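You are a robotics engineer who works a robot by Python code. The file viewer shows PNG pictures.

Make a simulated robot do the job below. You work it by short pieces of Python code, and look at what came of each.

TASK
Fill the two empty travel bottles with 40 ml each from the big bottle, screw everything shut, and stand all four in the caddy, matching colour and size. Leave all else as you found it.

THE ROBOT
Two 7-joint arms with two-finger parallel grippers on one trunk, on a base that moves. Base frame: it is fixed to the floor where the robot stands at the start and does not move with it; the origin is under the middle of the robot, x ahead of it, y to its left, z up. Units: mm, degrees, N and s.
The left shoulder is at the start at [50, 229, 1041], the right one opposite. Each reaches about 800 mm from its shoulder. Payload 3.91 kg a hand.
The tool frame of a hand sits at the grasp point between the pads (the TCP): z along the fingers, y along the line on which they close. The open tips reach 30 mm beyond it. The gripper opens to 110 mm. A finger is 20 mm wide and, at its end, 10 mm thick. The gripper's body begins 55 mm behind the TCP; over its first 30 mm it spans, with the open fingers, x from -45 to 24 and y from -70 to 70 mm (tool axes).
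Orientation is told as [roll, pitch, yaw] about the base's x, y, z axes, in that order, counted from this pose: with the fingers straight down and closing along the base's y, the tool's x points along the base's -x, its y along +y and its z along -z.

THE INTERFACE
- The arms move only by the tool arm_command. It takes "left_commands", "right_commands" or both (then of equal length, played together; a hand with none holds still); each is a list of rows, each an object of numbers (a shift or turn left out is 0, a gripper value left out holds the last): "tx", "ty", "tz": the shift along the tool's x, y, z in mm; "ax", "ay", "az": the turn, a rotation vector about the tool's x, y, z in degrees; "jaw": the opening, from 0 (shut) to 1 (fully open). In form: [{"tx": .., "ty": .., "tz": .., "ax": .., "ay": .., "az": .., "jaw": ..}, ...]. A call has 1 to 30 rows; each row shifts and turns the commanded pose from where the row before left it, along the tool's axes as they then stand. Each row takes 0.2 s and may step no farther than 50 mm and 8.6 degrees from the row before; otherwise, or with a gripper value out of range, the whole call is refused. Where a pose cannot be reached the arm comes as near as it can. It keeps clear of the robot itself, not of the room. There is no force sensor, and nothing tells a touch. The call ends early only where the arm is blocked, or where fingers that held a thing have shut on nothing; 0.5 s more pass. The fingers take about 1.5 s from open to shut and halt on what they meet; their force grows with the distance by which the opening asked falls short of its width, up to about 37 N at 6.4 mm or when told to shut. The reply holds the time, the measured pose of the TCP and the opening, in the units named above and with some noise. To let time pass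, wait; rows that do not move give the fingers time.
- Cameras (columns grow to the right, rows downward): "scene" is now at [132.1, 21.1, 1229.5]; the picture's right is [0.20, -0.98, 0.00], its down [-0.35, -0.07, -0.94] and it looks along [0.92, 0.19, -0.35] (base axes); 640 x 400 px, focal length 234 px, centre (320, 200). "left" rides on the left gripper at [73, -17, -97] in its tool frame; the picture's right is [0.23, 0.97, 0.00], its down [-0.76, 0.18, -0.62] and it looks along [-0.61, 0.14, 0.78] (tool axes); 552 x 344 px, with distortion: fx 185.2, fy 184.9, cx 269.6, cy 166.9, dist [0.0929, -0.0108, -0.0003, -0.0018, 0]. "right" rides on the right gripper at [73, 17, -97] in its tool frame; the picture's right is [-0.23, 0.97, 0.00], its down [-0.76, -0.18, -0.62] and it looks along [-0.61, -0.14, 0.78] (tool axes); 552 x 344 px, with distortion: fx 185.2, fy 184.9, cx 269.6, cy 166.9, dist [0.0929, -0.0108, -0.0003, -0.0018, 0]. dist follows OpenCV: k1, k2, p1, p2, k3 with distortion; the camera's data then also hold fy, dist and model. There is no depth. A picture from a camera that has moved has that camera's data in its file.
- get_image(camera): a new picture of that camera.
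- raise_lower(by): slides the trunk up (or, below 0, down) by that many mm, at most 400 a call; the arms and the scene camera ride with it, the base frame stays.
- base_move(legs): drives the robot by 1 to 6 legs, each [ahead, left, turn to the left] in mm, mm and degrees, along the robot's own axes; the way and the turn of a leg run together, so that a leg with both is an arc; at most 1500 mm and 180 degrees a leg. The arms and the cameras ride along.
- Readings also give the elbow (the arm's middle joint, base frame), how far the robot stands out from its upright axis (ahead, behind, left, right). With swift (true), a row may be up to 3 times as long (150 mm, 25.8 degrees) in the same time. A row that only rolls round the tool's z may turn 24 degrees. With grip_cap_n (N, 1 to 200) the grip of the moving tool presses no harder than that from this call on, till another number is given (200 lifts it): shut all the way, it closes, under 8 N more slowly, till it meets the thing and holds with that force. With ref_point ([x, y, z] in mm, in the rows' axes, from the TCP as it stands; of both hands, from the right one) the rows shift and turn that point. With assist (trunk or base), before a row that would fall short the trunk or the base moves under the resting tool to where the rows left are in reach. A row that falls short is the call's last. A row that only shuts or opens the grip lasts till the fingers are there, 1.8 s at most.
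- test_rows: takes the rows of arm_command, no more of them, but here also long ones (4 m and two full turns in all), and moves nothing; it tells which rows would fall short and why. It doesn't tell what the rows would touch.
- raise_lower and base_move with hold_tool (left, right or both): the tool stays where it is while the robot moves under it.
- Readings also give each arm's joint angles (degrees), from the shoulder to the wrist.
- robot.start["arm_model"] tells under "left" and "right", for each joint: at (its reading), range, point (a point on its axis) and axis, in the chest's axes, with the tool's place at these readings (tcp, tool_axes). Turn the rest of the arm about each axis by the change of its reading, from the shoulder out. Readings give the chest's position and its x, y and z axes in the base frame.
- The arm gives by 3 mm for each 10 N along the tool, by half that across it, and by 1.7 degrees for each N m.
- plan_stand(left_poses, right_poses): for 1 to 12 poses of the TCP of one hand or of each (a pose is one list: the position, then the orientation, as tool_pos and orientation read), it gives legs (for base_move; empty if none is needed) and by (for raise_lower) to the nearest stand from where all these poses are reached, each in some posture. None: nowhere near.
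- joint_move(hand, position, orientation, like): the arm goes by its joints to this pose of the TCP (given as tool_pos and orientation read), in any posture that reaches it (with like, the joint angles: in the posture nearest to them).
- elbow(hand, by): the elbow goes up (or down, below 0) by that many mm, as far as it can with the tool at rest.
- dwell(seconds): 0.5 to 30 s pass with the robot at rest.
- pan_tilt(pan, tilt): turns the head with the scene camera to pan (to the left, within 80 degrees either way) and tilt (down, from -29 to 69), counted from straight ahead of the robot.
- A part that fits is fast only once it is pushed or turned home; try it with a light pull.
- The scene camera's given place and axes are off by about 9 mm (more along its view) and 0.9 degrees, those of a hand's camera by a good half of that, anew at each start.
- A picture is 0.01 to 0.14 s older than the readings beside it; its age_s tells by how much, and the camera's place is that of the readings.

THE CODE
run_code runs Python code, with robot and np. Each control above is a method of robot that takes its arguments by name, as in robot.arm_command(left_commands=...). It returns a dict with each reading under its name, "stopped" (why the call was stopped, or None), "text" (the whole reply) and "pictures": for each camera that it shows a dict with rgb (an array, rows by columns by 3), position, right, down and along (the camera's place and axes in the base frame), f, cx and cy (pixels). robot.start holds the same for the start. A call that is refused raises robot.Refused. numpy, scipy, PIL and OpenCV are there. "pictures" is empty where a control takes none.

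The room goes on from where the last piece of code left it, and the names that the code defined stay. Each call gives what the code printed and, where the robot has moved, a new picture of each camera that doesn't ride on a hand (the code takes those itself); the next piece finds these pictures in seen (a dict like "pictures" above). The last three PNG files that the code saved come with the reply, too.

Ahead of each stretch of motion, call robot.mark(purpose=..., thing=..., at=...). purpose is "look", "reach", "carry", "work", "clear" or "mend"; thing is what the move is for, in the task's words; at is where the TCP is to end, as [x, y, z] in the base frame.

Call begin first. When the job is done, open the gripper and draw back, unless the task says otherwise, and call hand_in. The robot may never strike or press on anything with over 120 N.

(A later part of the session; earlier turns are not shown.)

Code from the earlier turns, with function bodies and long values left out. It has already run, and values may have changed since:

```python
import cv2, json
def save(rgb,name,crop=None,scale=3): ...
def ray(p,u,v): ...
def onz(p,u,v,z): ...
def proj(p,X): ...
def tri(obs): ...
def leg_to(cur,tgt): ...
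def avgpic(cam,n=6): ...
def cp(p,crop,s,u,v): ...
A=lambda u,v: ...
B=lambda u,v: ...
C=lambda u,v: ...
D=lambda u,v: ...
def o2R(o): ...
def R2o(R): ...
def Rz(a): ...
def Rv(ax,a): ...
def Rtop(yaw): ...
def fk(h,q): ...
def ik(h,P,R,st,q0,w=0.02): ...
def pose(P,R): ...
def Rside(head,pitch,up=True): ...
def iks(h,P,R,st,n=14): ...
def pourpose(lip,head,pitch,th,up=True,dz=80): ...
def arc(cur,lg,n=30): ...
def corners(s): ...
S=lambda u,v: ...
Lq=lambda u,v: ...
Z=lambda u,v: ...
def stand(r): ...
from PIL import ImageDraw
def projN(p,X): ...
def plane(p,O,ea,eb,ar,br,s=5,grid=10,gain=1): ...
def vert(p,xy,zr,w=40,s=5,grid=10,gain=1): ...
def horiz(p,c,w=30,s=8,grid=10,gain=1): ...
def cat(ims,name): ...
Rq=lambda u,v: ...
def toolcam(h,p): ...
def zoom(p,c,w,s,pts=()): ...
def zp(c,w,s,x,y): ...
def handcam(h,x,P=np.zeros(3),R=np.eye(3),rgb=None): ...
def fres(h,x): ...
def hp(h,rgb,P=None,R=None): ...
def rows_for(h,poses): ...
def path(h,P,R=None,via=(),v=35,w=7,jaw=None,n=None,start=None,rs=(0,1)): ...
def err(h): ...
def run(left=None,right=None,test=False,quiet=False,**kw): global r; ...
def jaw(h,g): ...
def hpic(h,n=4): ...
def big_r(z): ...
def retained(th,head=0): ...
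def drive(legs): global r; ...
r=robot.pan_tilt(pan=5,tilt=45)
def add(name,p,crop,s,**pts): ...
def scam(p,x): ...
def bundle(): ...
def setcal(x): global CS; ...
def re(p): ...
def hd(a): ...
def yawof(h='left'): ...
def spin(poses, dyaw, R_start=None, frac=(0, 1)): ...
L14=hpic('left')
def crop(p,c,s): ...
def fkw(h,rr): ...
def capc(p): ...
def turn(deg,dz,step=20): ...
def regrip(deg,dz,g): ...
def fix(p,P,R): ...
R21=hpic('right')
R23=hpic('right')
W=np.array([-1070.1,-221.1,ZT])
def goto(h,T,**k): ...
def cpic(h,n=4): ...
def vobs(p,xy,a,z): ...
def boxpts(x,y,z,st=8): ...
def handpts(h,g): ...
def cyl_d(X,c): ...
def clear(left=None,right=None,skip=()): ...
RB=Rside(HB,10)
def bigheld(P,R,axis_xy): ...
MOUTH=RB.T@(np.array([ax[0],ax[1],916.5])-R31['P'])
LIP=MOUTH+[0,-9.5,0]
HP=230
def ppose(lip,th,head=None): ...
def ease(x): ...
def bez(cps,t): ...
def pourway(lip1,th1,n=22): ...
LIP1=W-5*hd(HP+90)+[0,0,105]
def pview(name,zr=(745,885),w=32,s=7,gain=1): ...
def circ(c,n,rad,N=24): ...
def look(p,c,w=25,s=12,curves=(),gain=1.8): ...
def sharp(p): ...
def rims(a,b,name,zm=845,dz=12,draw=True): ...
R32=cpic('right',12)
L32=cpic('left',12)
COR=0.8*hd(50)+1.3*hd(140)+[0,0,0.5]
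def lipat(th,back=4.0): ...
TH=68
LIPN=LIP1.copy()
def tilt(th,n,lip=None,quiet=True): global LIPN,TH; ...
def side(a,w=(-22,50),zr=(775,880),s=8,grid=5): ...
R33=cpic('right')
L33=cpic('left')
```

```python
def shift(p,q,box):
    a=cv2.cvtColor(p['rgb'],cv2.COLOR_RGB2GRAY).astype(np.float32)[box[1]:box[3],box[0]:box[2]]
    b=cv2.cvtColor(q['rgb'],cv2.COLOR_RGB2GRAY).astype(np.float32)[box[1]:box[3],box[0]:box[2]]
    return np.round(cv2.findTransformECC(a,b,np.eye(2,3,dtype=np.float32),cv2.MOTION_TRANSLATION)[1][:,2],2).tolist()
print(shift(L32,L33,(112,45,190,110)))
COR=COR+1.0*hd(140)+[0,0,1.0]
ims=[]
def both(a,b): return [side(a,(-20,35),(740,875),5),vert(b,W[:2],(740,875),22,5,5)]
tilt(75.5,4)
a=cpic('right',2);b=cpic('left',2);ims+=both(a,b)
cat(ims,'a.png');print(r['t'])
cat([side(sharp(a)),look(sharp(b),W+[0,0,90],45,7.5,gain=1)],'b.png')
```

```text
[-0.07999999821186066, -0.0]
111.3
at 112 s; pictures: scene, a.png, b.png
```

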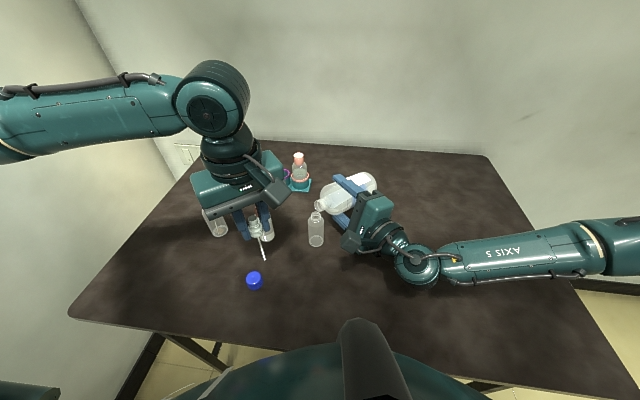

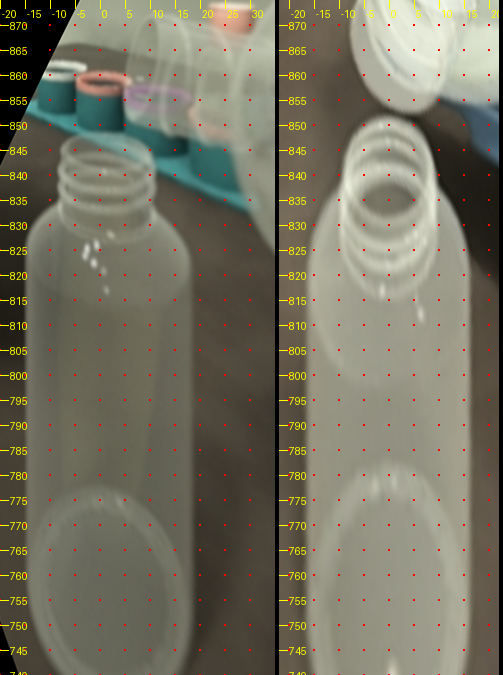

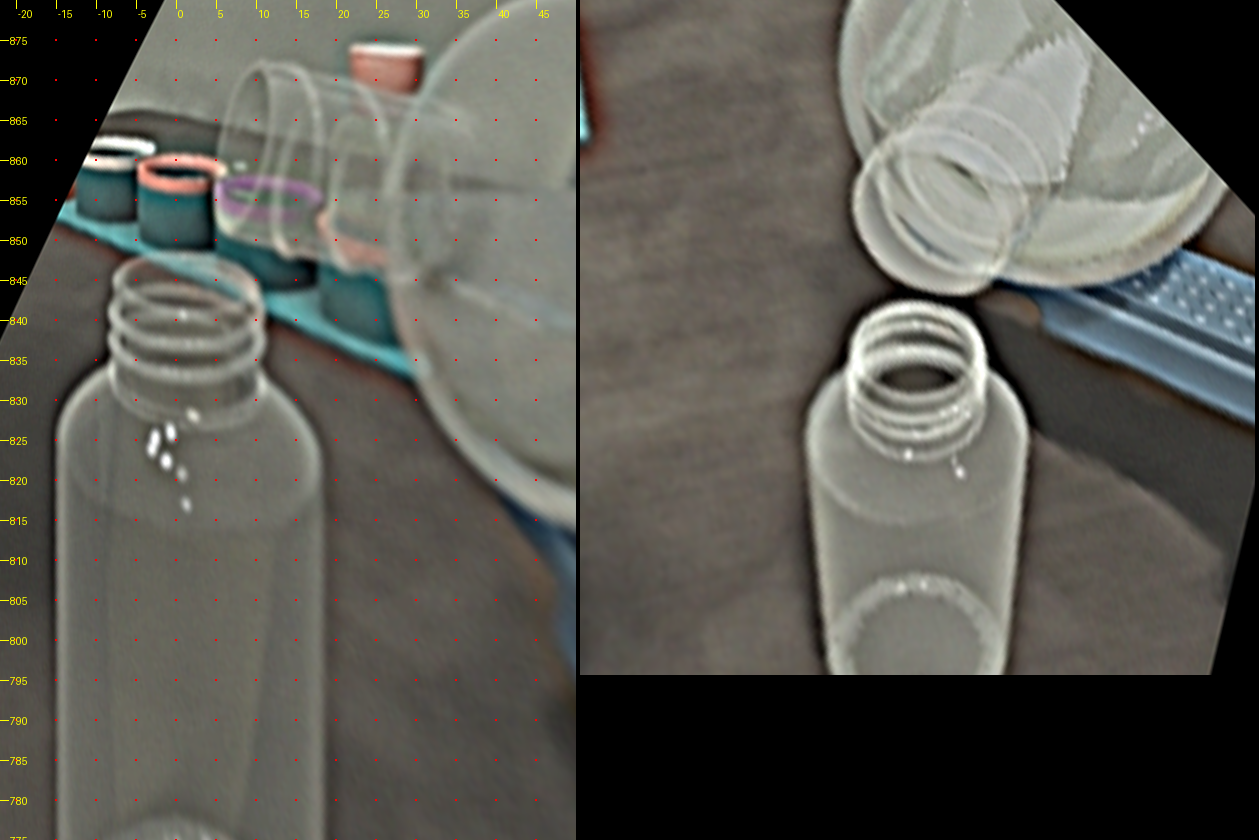

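```python
COR=COR-0.8*hd(140)-[0,0,0.3]
Lempty=b
def show(name='a.png',n=1):
    a=cpic('right',n);b=cpic('left',n)
    cat([side(a,(-20,35),(735,875),6.5),vert(b,W[:2],(735,875),22,6.5,5),look(sharp(b),W+[0,0,80],50,6.5,gain=1)],name);print(r['t'],TH);return a,b
tilt(76.6,2)
a,b=show()
```

```text
112.7 76.6
at 113 s; pictures: scene, a.png
```

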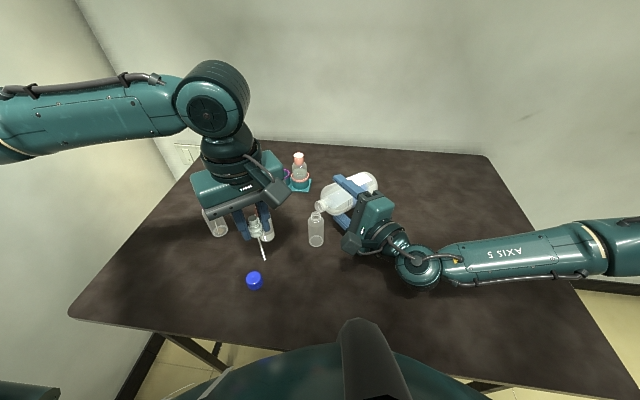

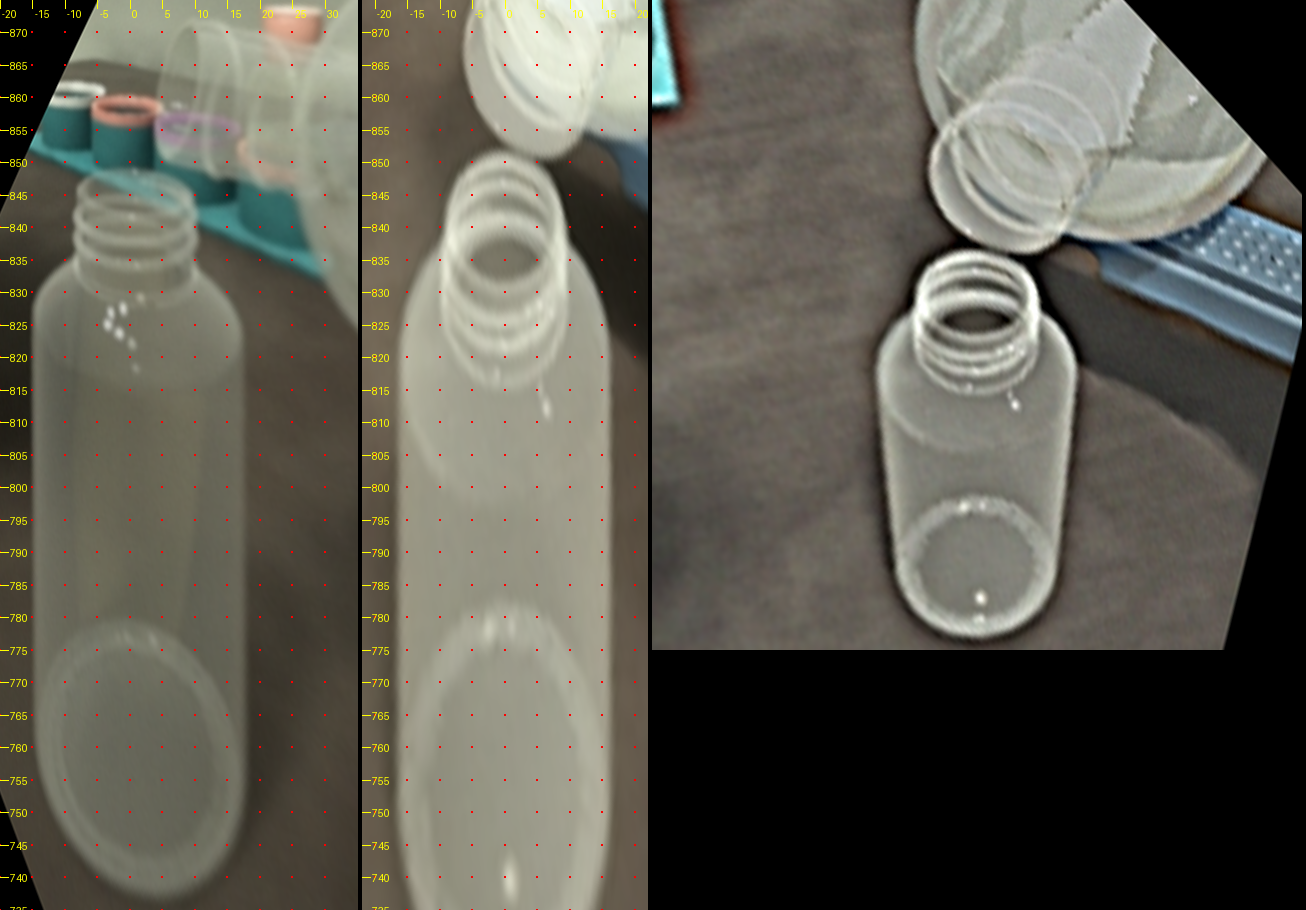

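```python
COR=COR-0.8*hd(50)
tilt(77.6,2)
a,b=show()
```

```text
114.0 77.6
at 114 s; pictures: scene, a.png
```

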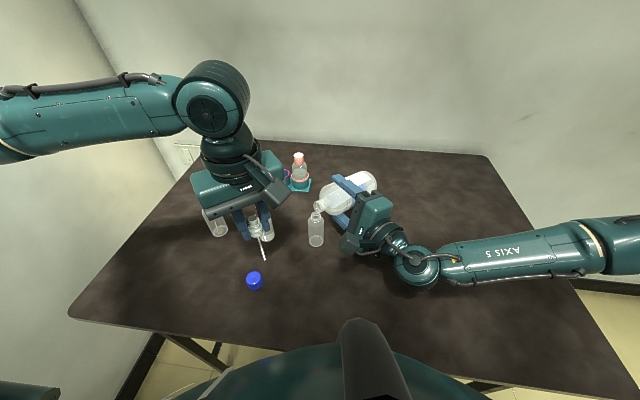

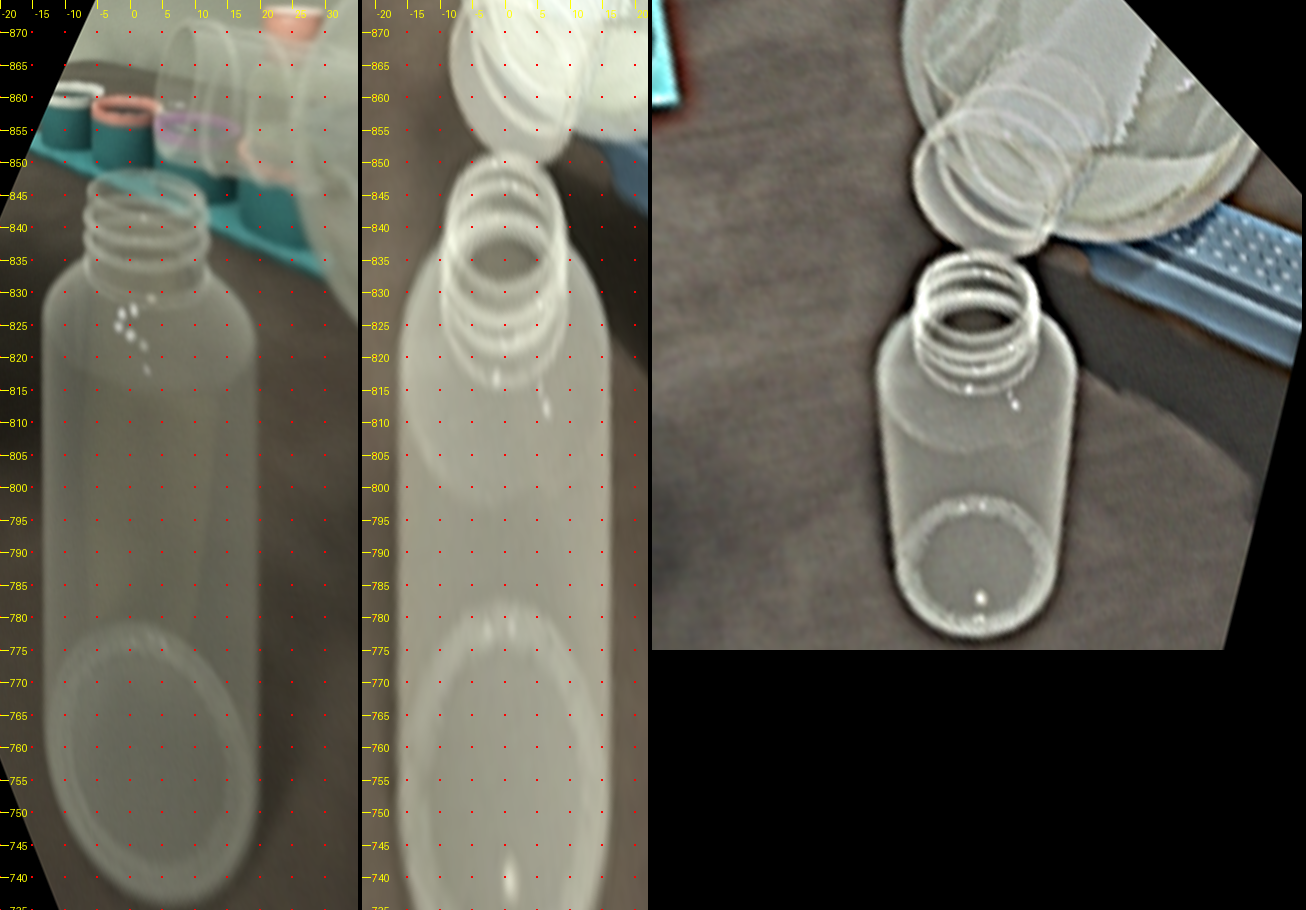

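```python
COR=COR+0.5*hd(140)+[0,0,0.3]
tilt(78.5,2)
a,b=show()
```

```text
115.3 78.5
at 115 s; pictures: scene, a.png
```

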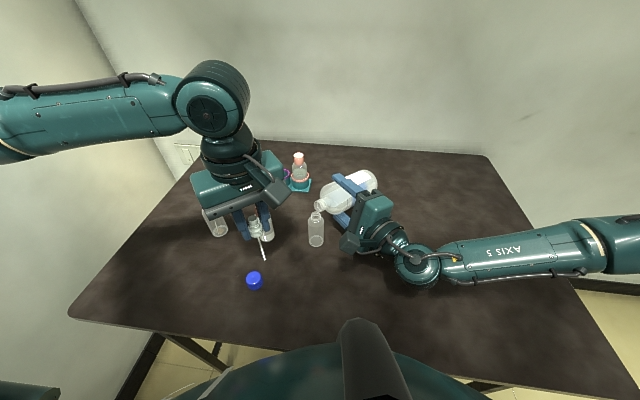

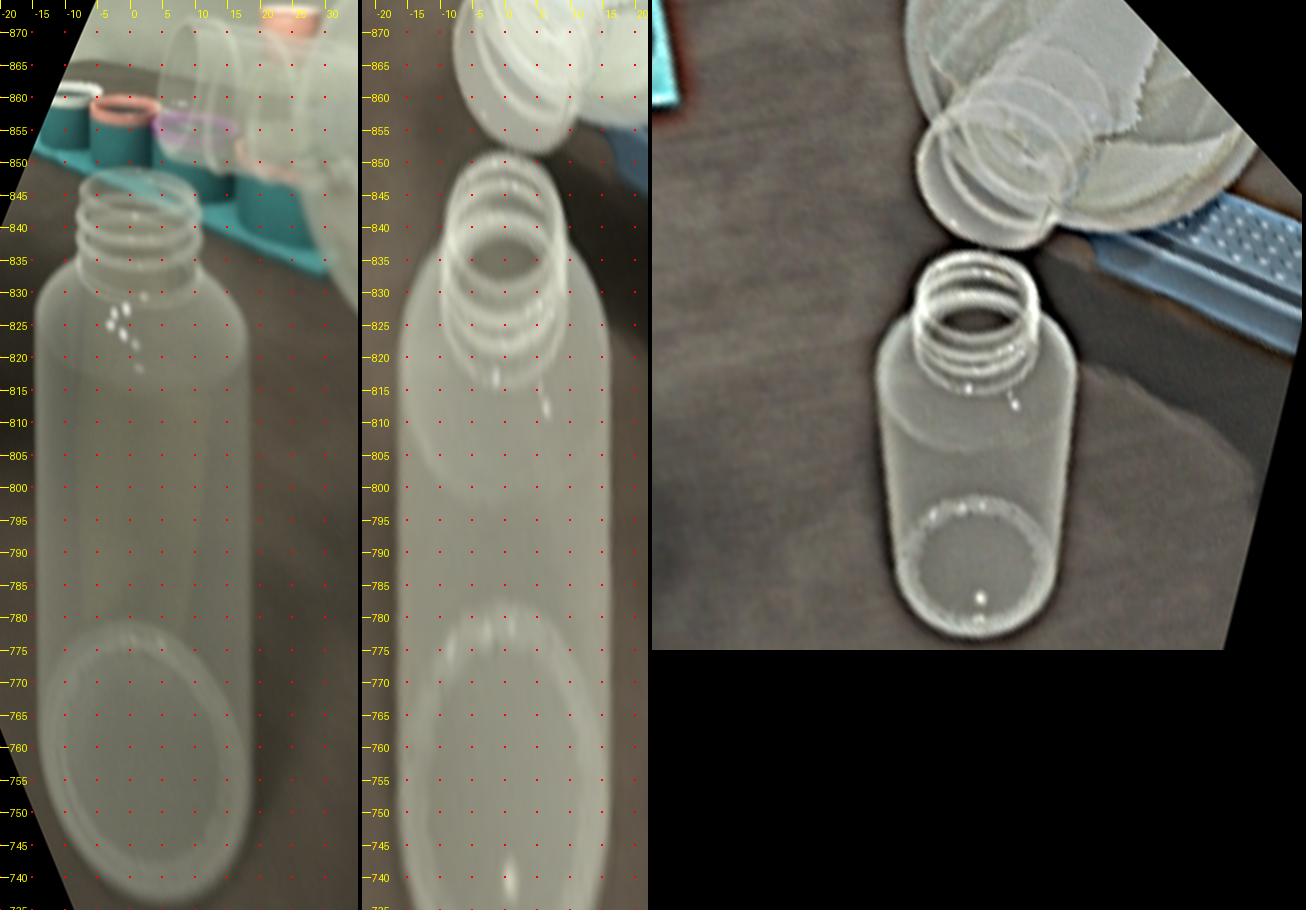

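```python
tilt(79.4,2)
a,b=show()
```

```text
116.7 79.4
at 117 s; pictures: scene, a.png
```

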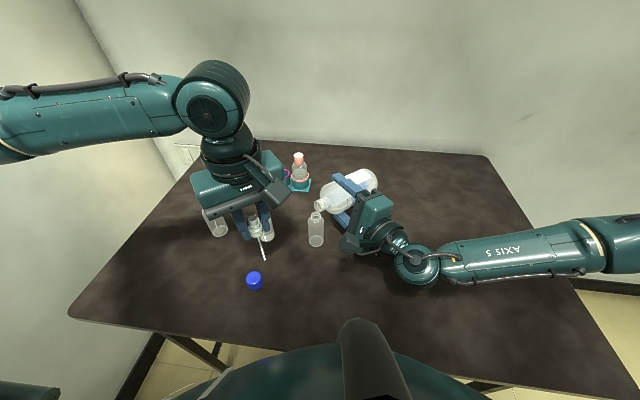

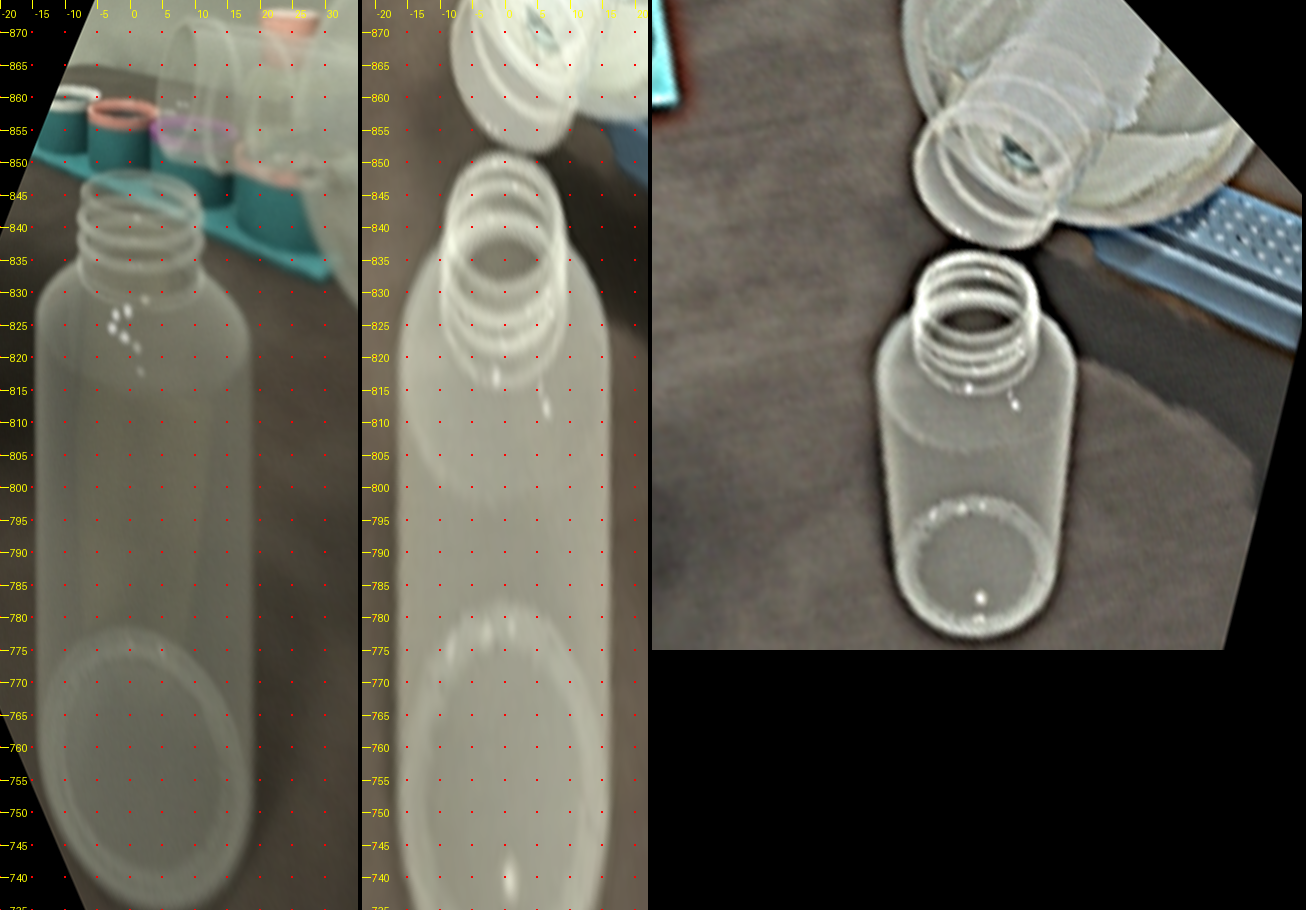

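```python
tilt(80.2,2)
a,b=show()
cat([plane(sharp(a),[W[0],W[1],0],hd(HP-90),[0,0,1.],(-10,90),(815,890),12,5)],'b.png')
```

```text
117.9 80.2
at 118 s; pictures: scene, a.png, b.png
```

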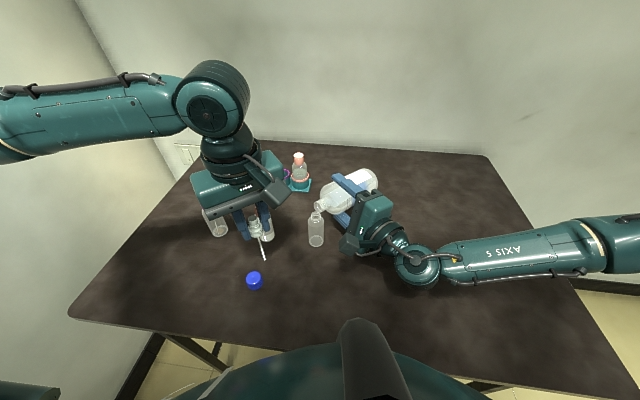

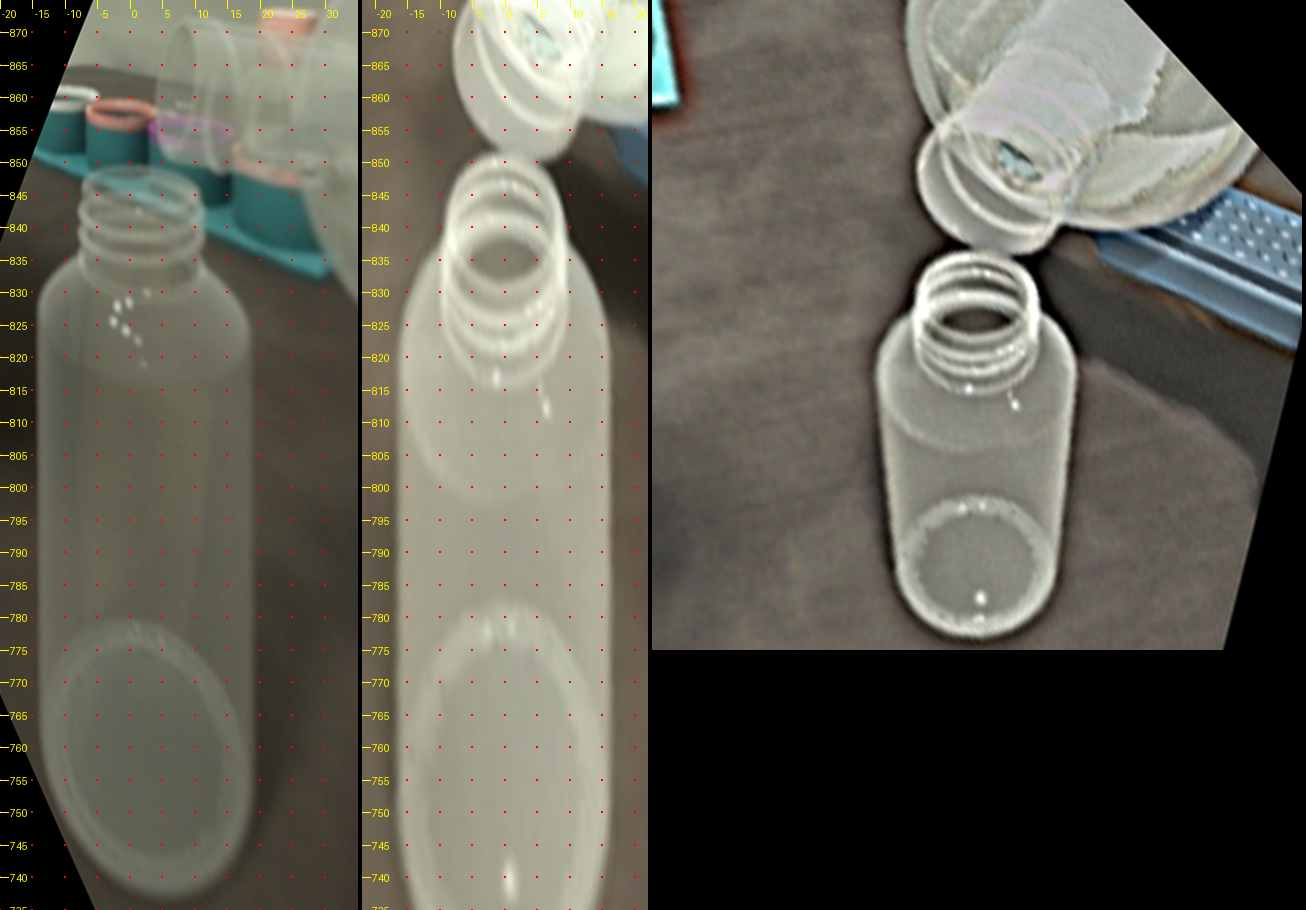

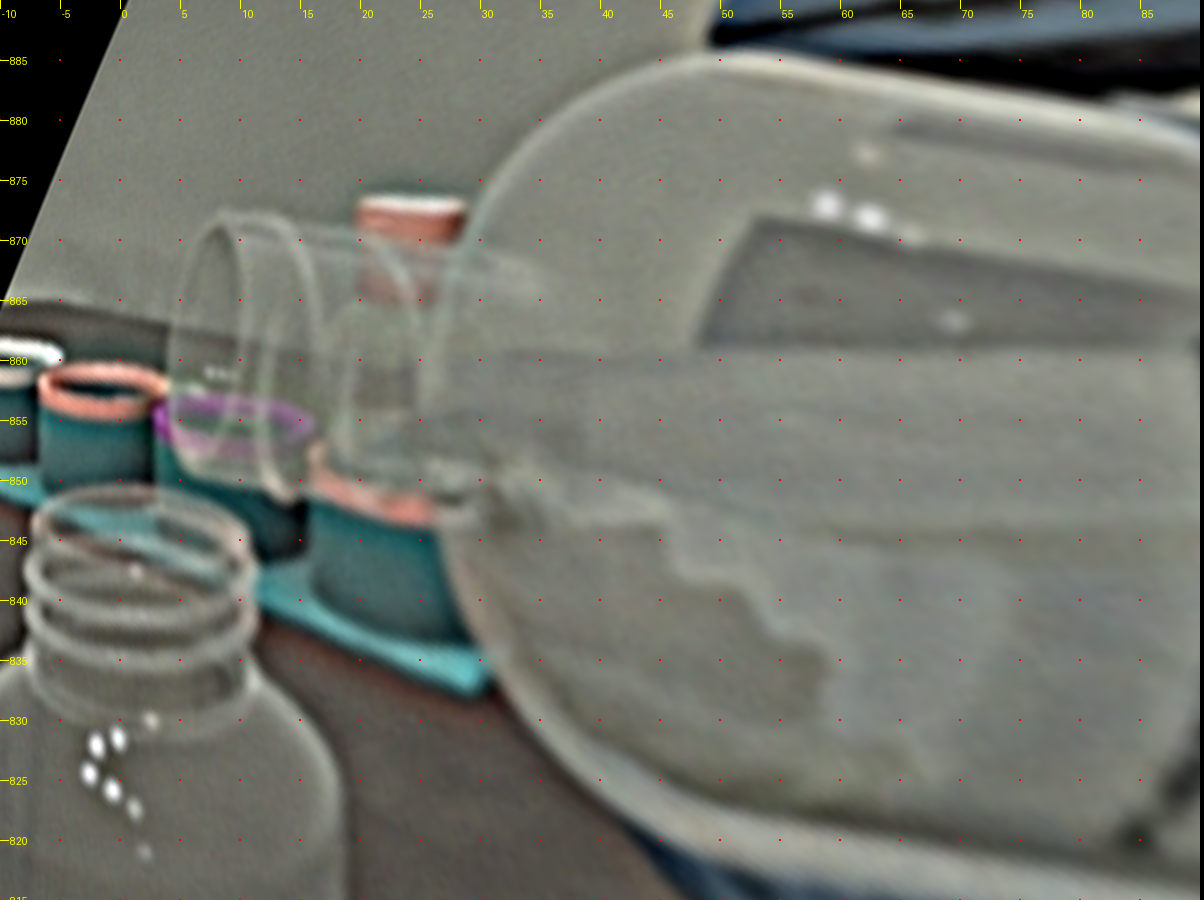

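```python
tilt(80.9,2)
a,b=show()
```

```text
119.0 80.9
at 119 s; pictures: scene, a.png
```

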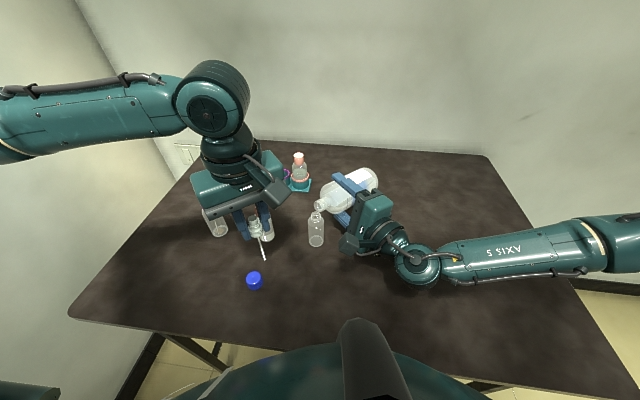

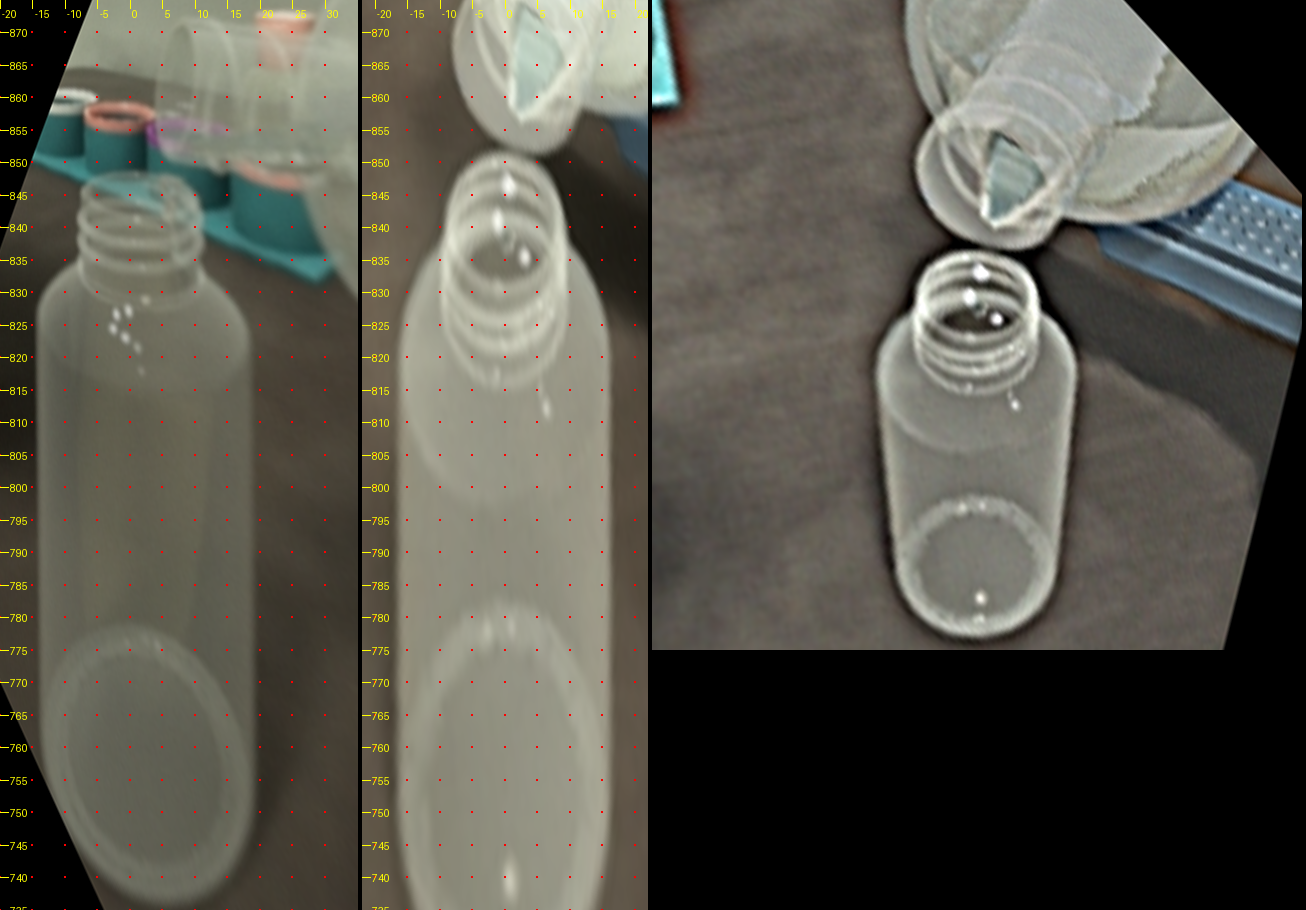

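```python
a,b=show('b.png')
COR=COR-2.0*hd(140)
tilt(81.3,2)
a,b=show()
```

```text
119.0 80.9
121.8 81.3
at 122 s; pictures: scene, b.png, a.png
```

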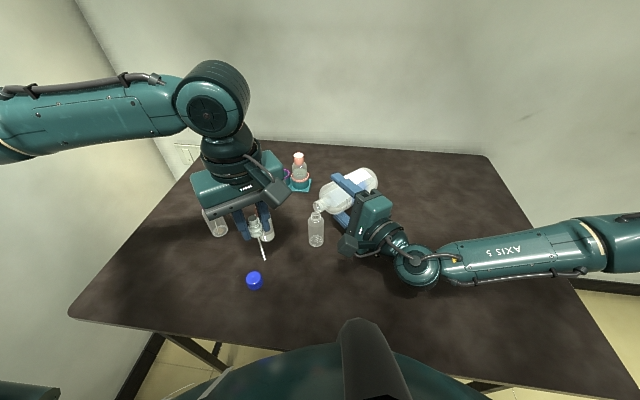

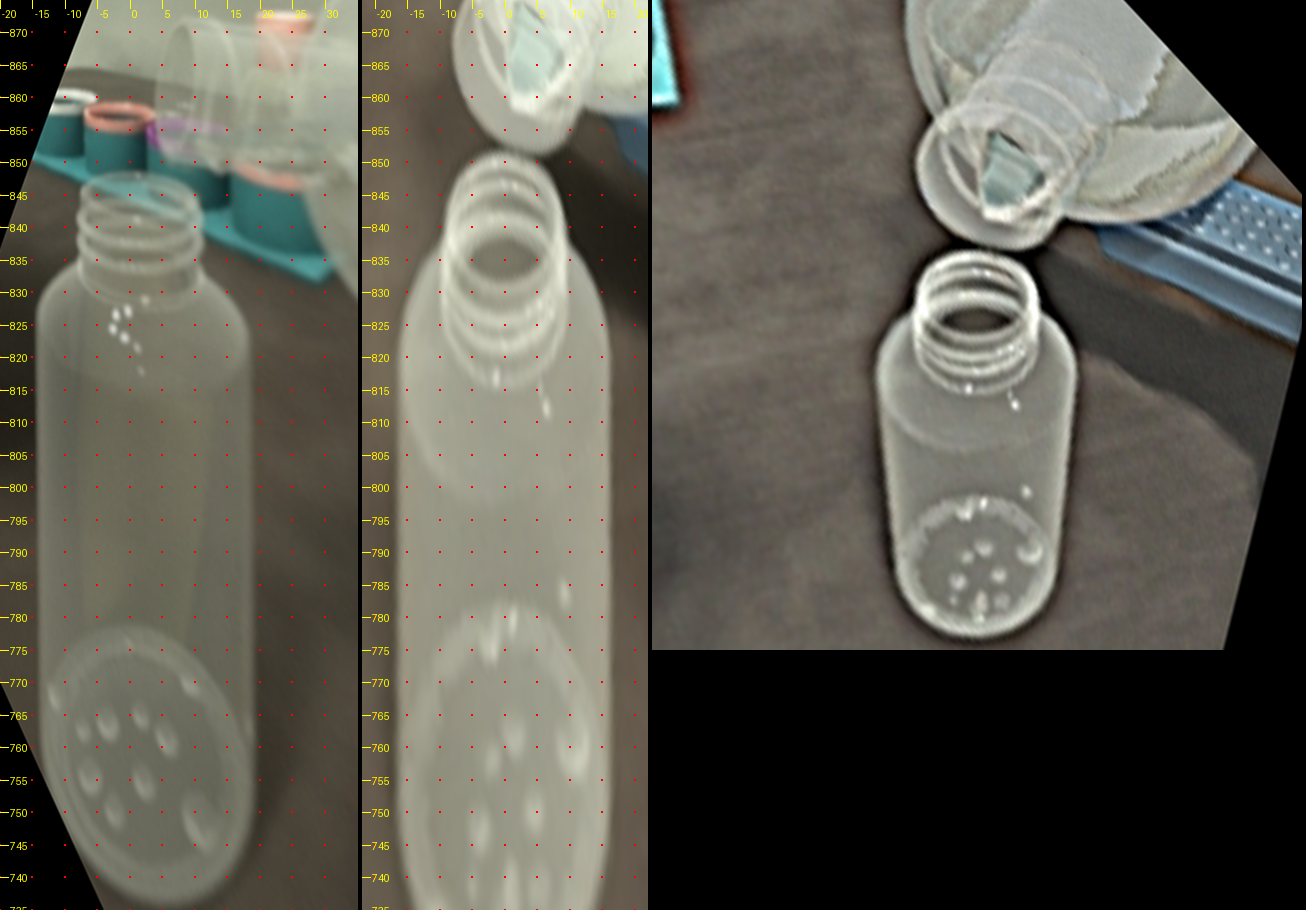

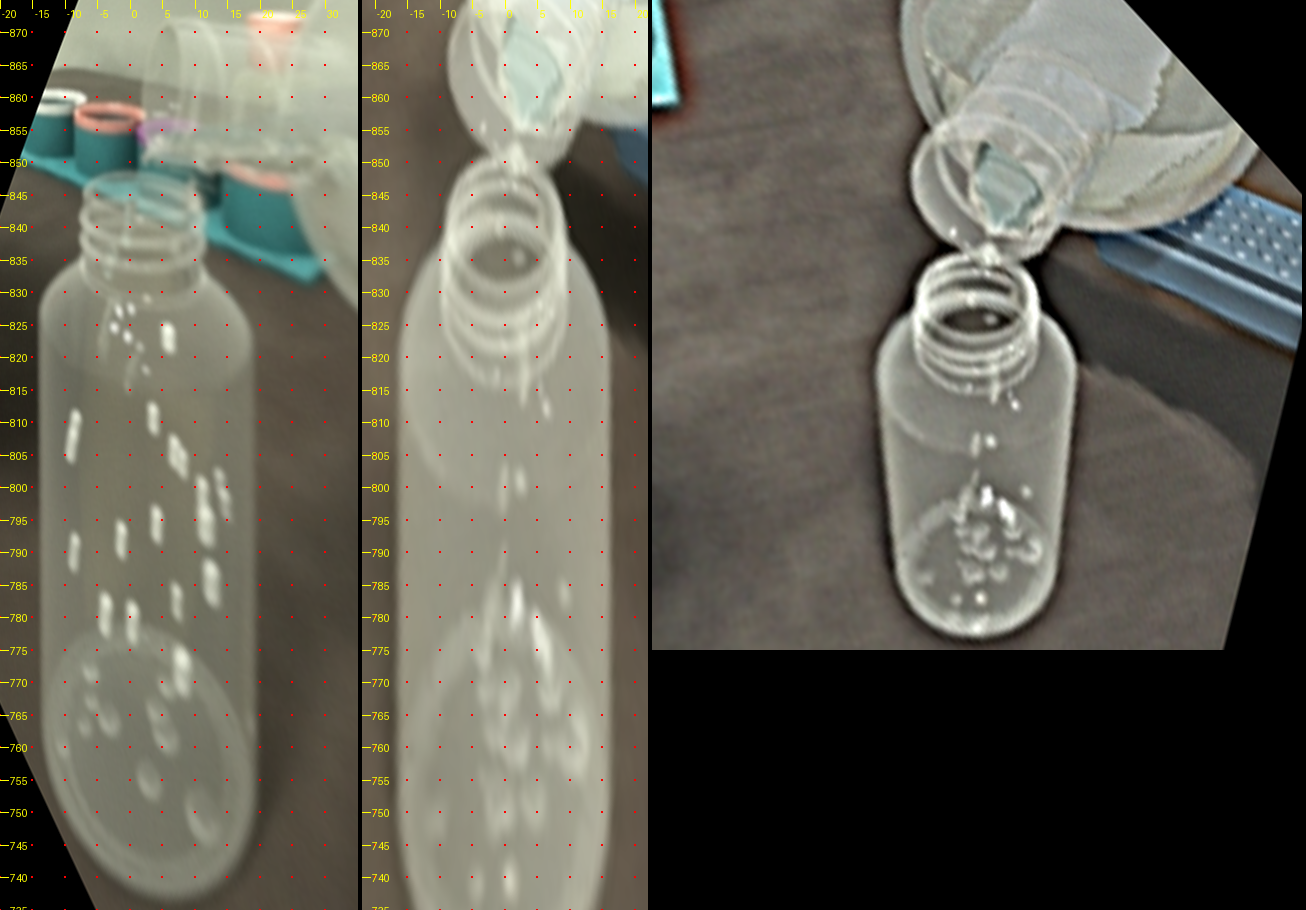

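```python
a,b=show('b.png')
COR=COR+0.7*hd(140)
tilt(81.9,4)
a,b=show()
```

```text
121.8 81.3
126.2 81.9
at 126 s; pictures: scene, b.png, a.png
```

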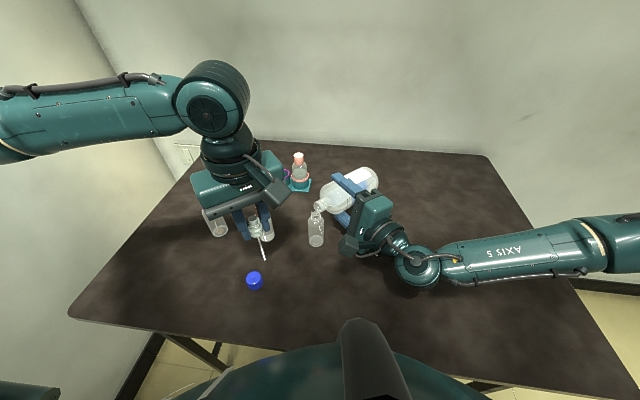

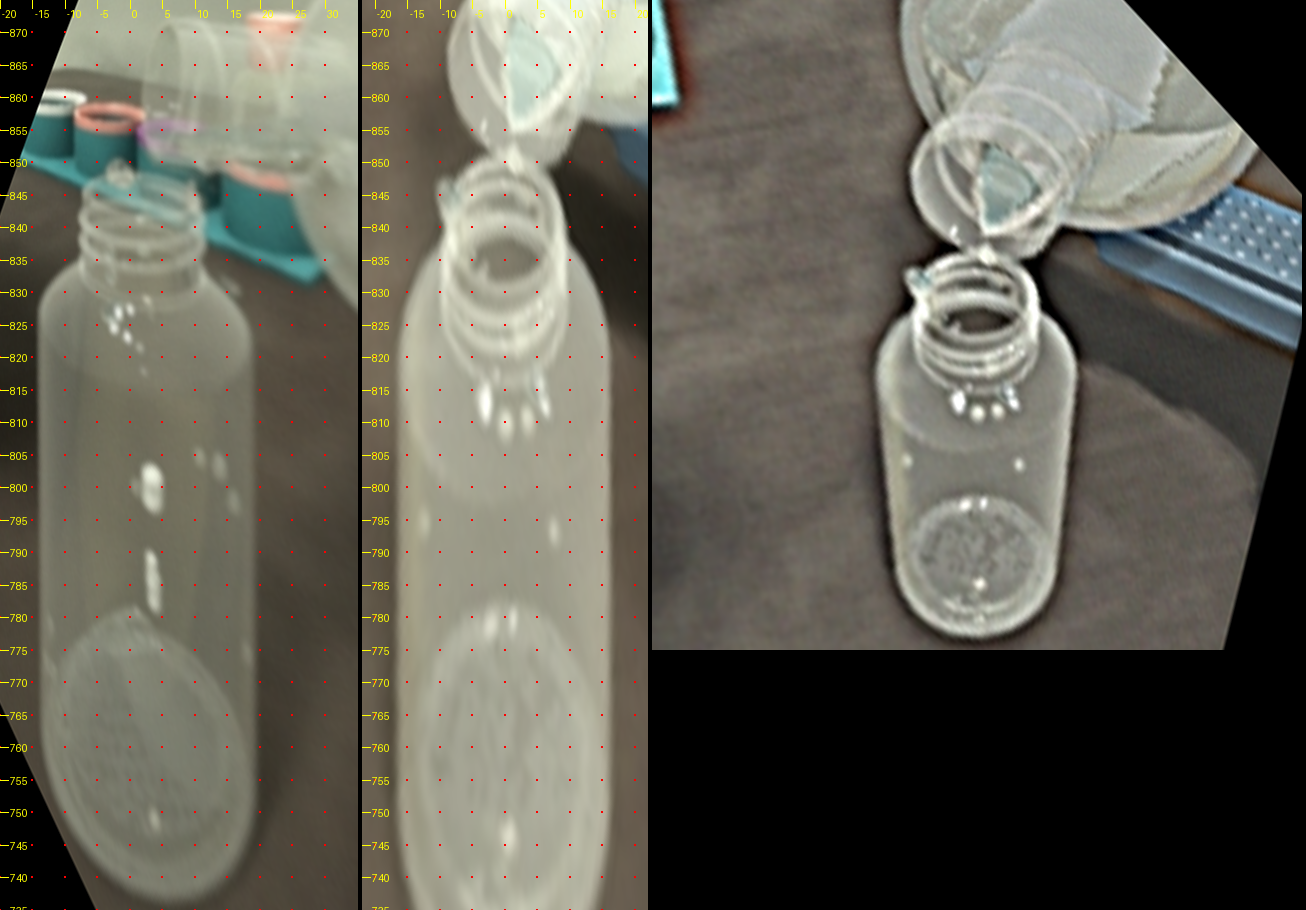

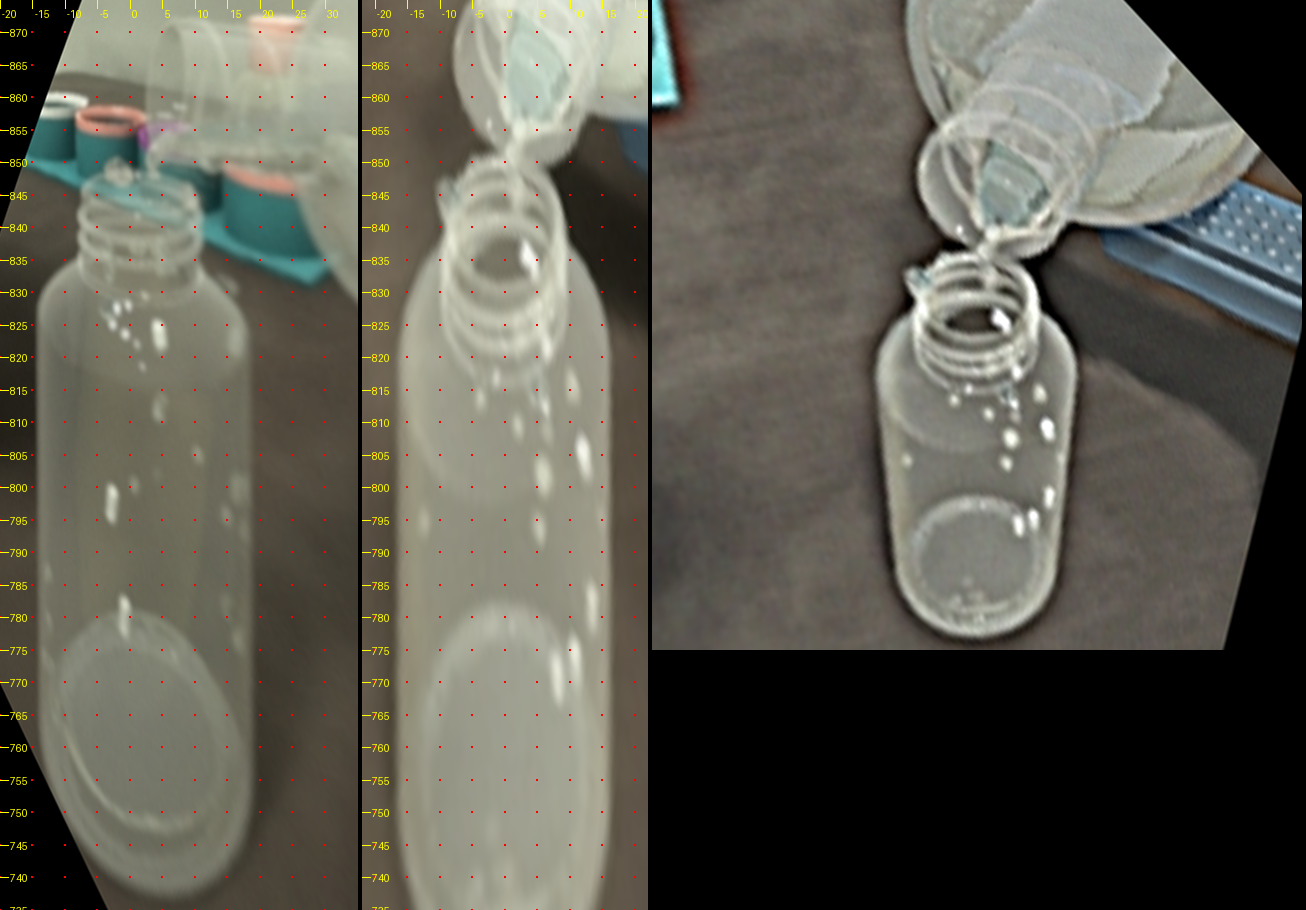

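```python
COR=COR-[0,0,0.8]
tilt(82.7,5)
a,b=show()
save(b['rgb'],'b.png',(30,0,280,170),5)
```

```text
130.0 82.7
at 130 s; pictures: scene, a.png, b.png
```

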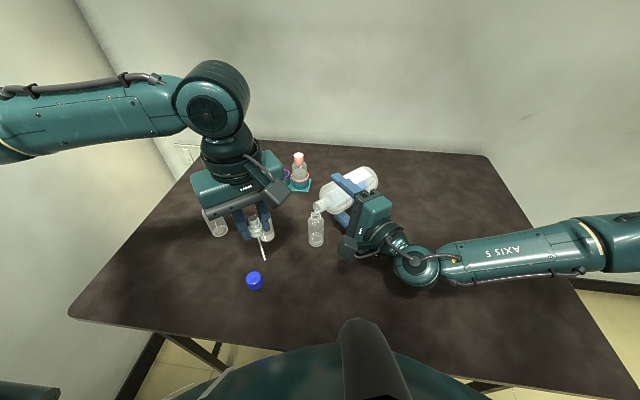

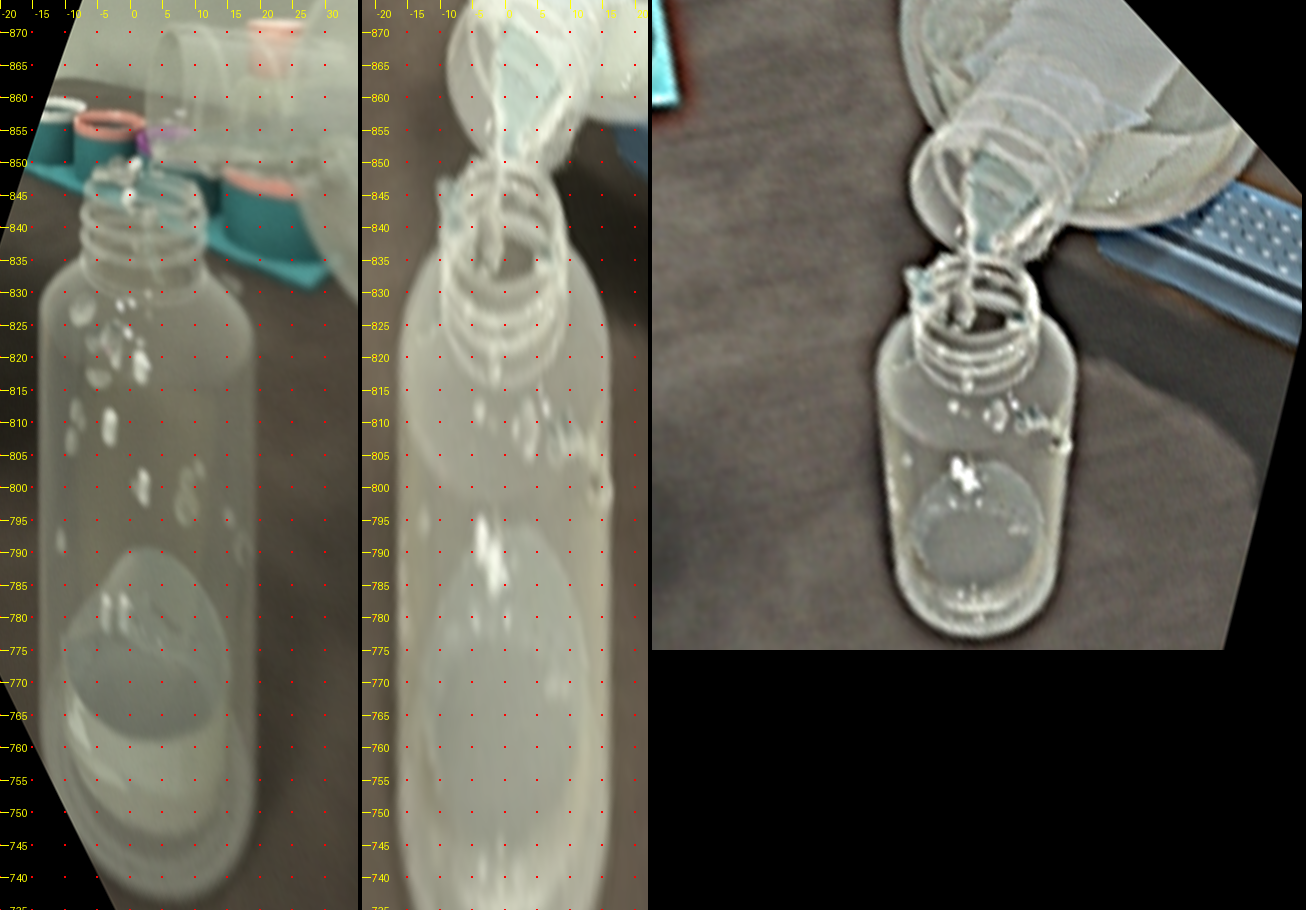

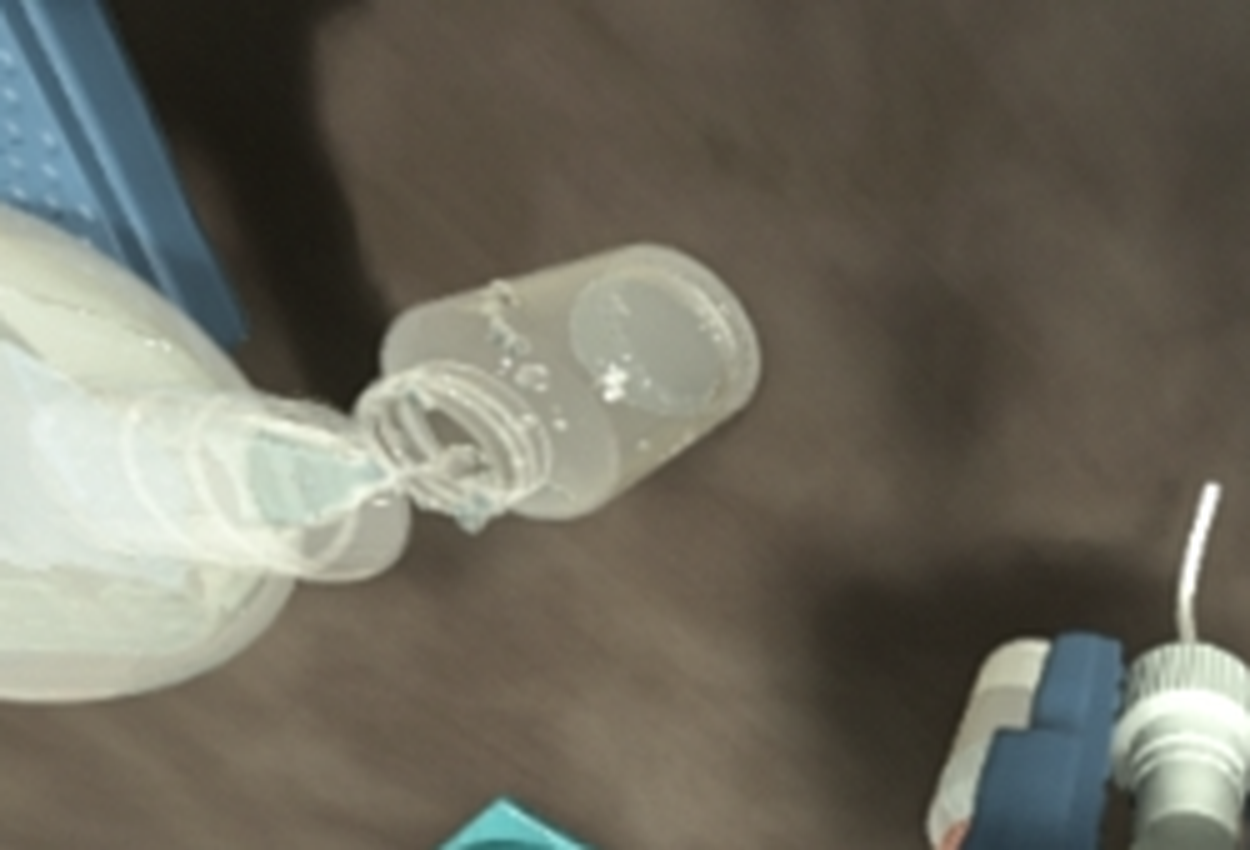

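```python
a,b=show()
r=robot.dwell(seconds=2.0)
a2=cpic('right',1)
cat([side(a2,(-20,25),(735,875),6.5),vert(re(R23),(-1072,-330.2),(735,875),22,6.5,5),vert(re(R21),(-1072,-330.2),(735,875),22,6.5,5),vert(re(L14),(-1072,-330.2),(735,875),22,6.5,5)],'b.png')
cat([plane(sharp(a2),[W[0],W[1],0],hd(HP-90),[0,0,1.],(-10,90),(815,890),12,5)],'c.png')
print(r['t'],a2['position'])
```

```text
130.0 82.7
135.5 [-997.5 -165.   879.9]
at 136 s; pictures: scene, a.png, b.png, c.png
```

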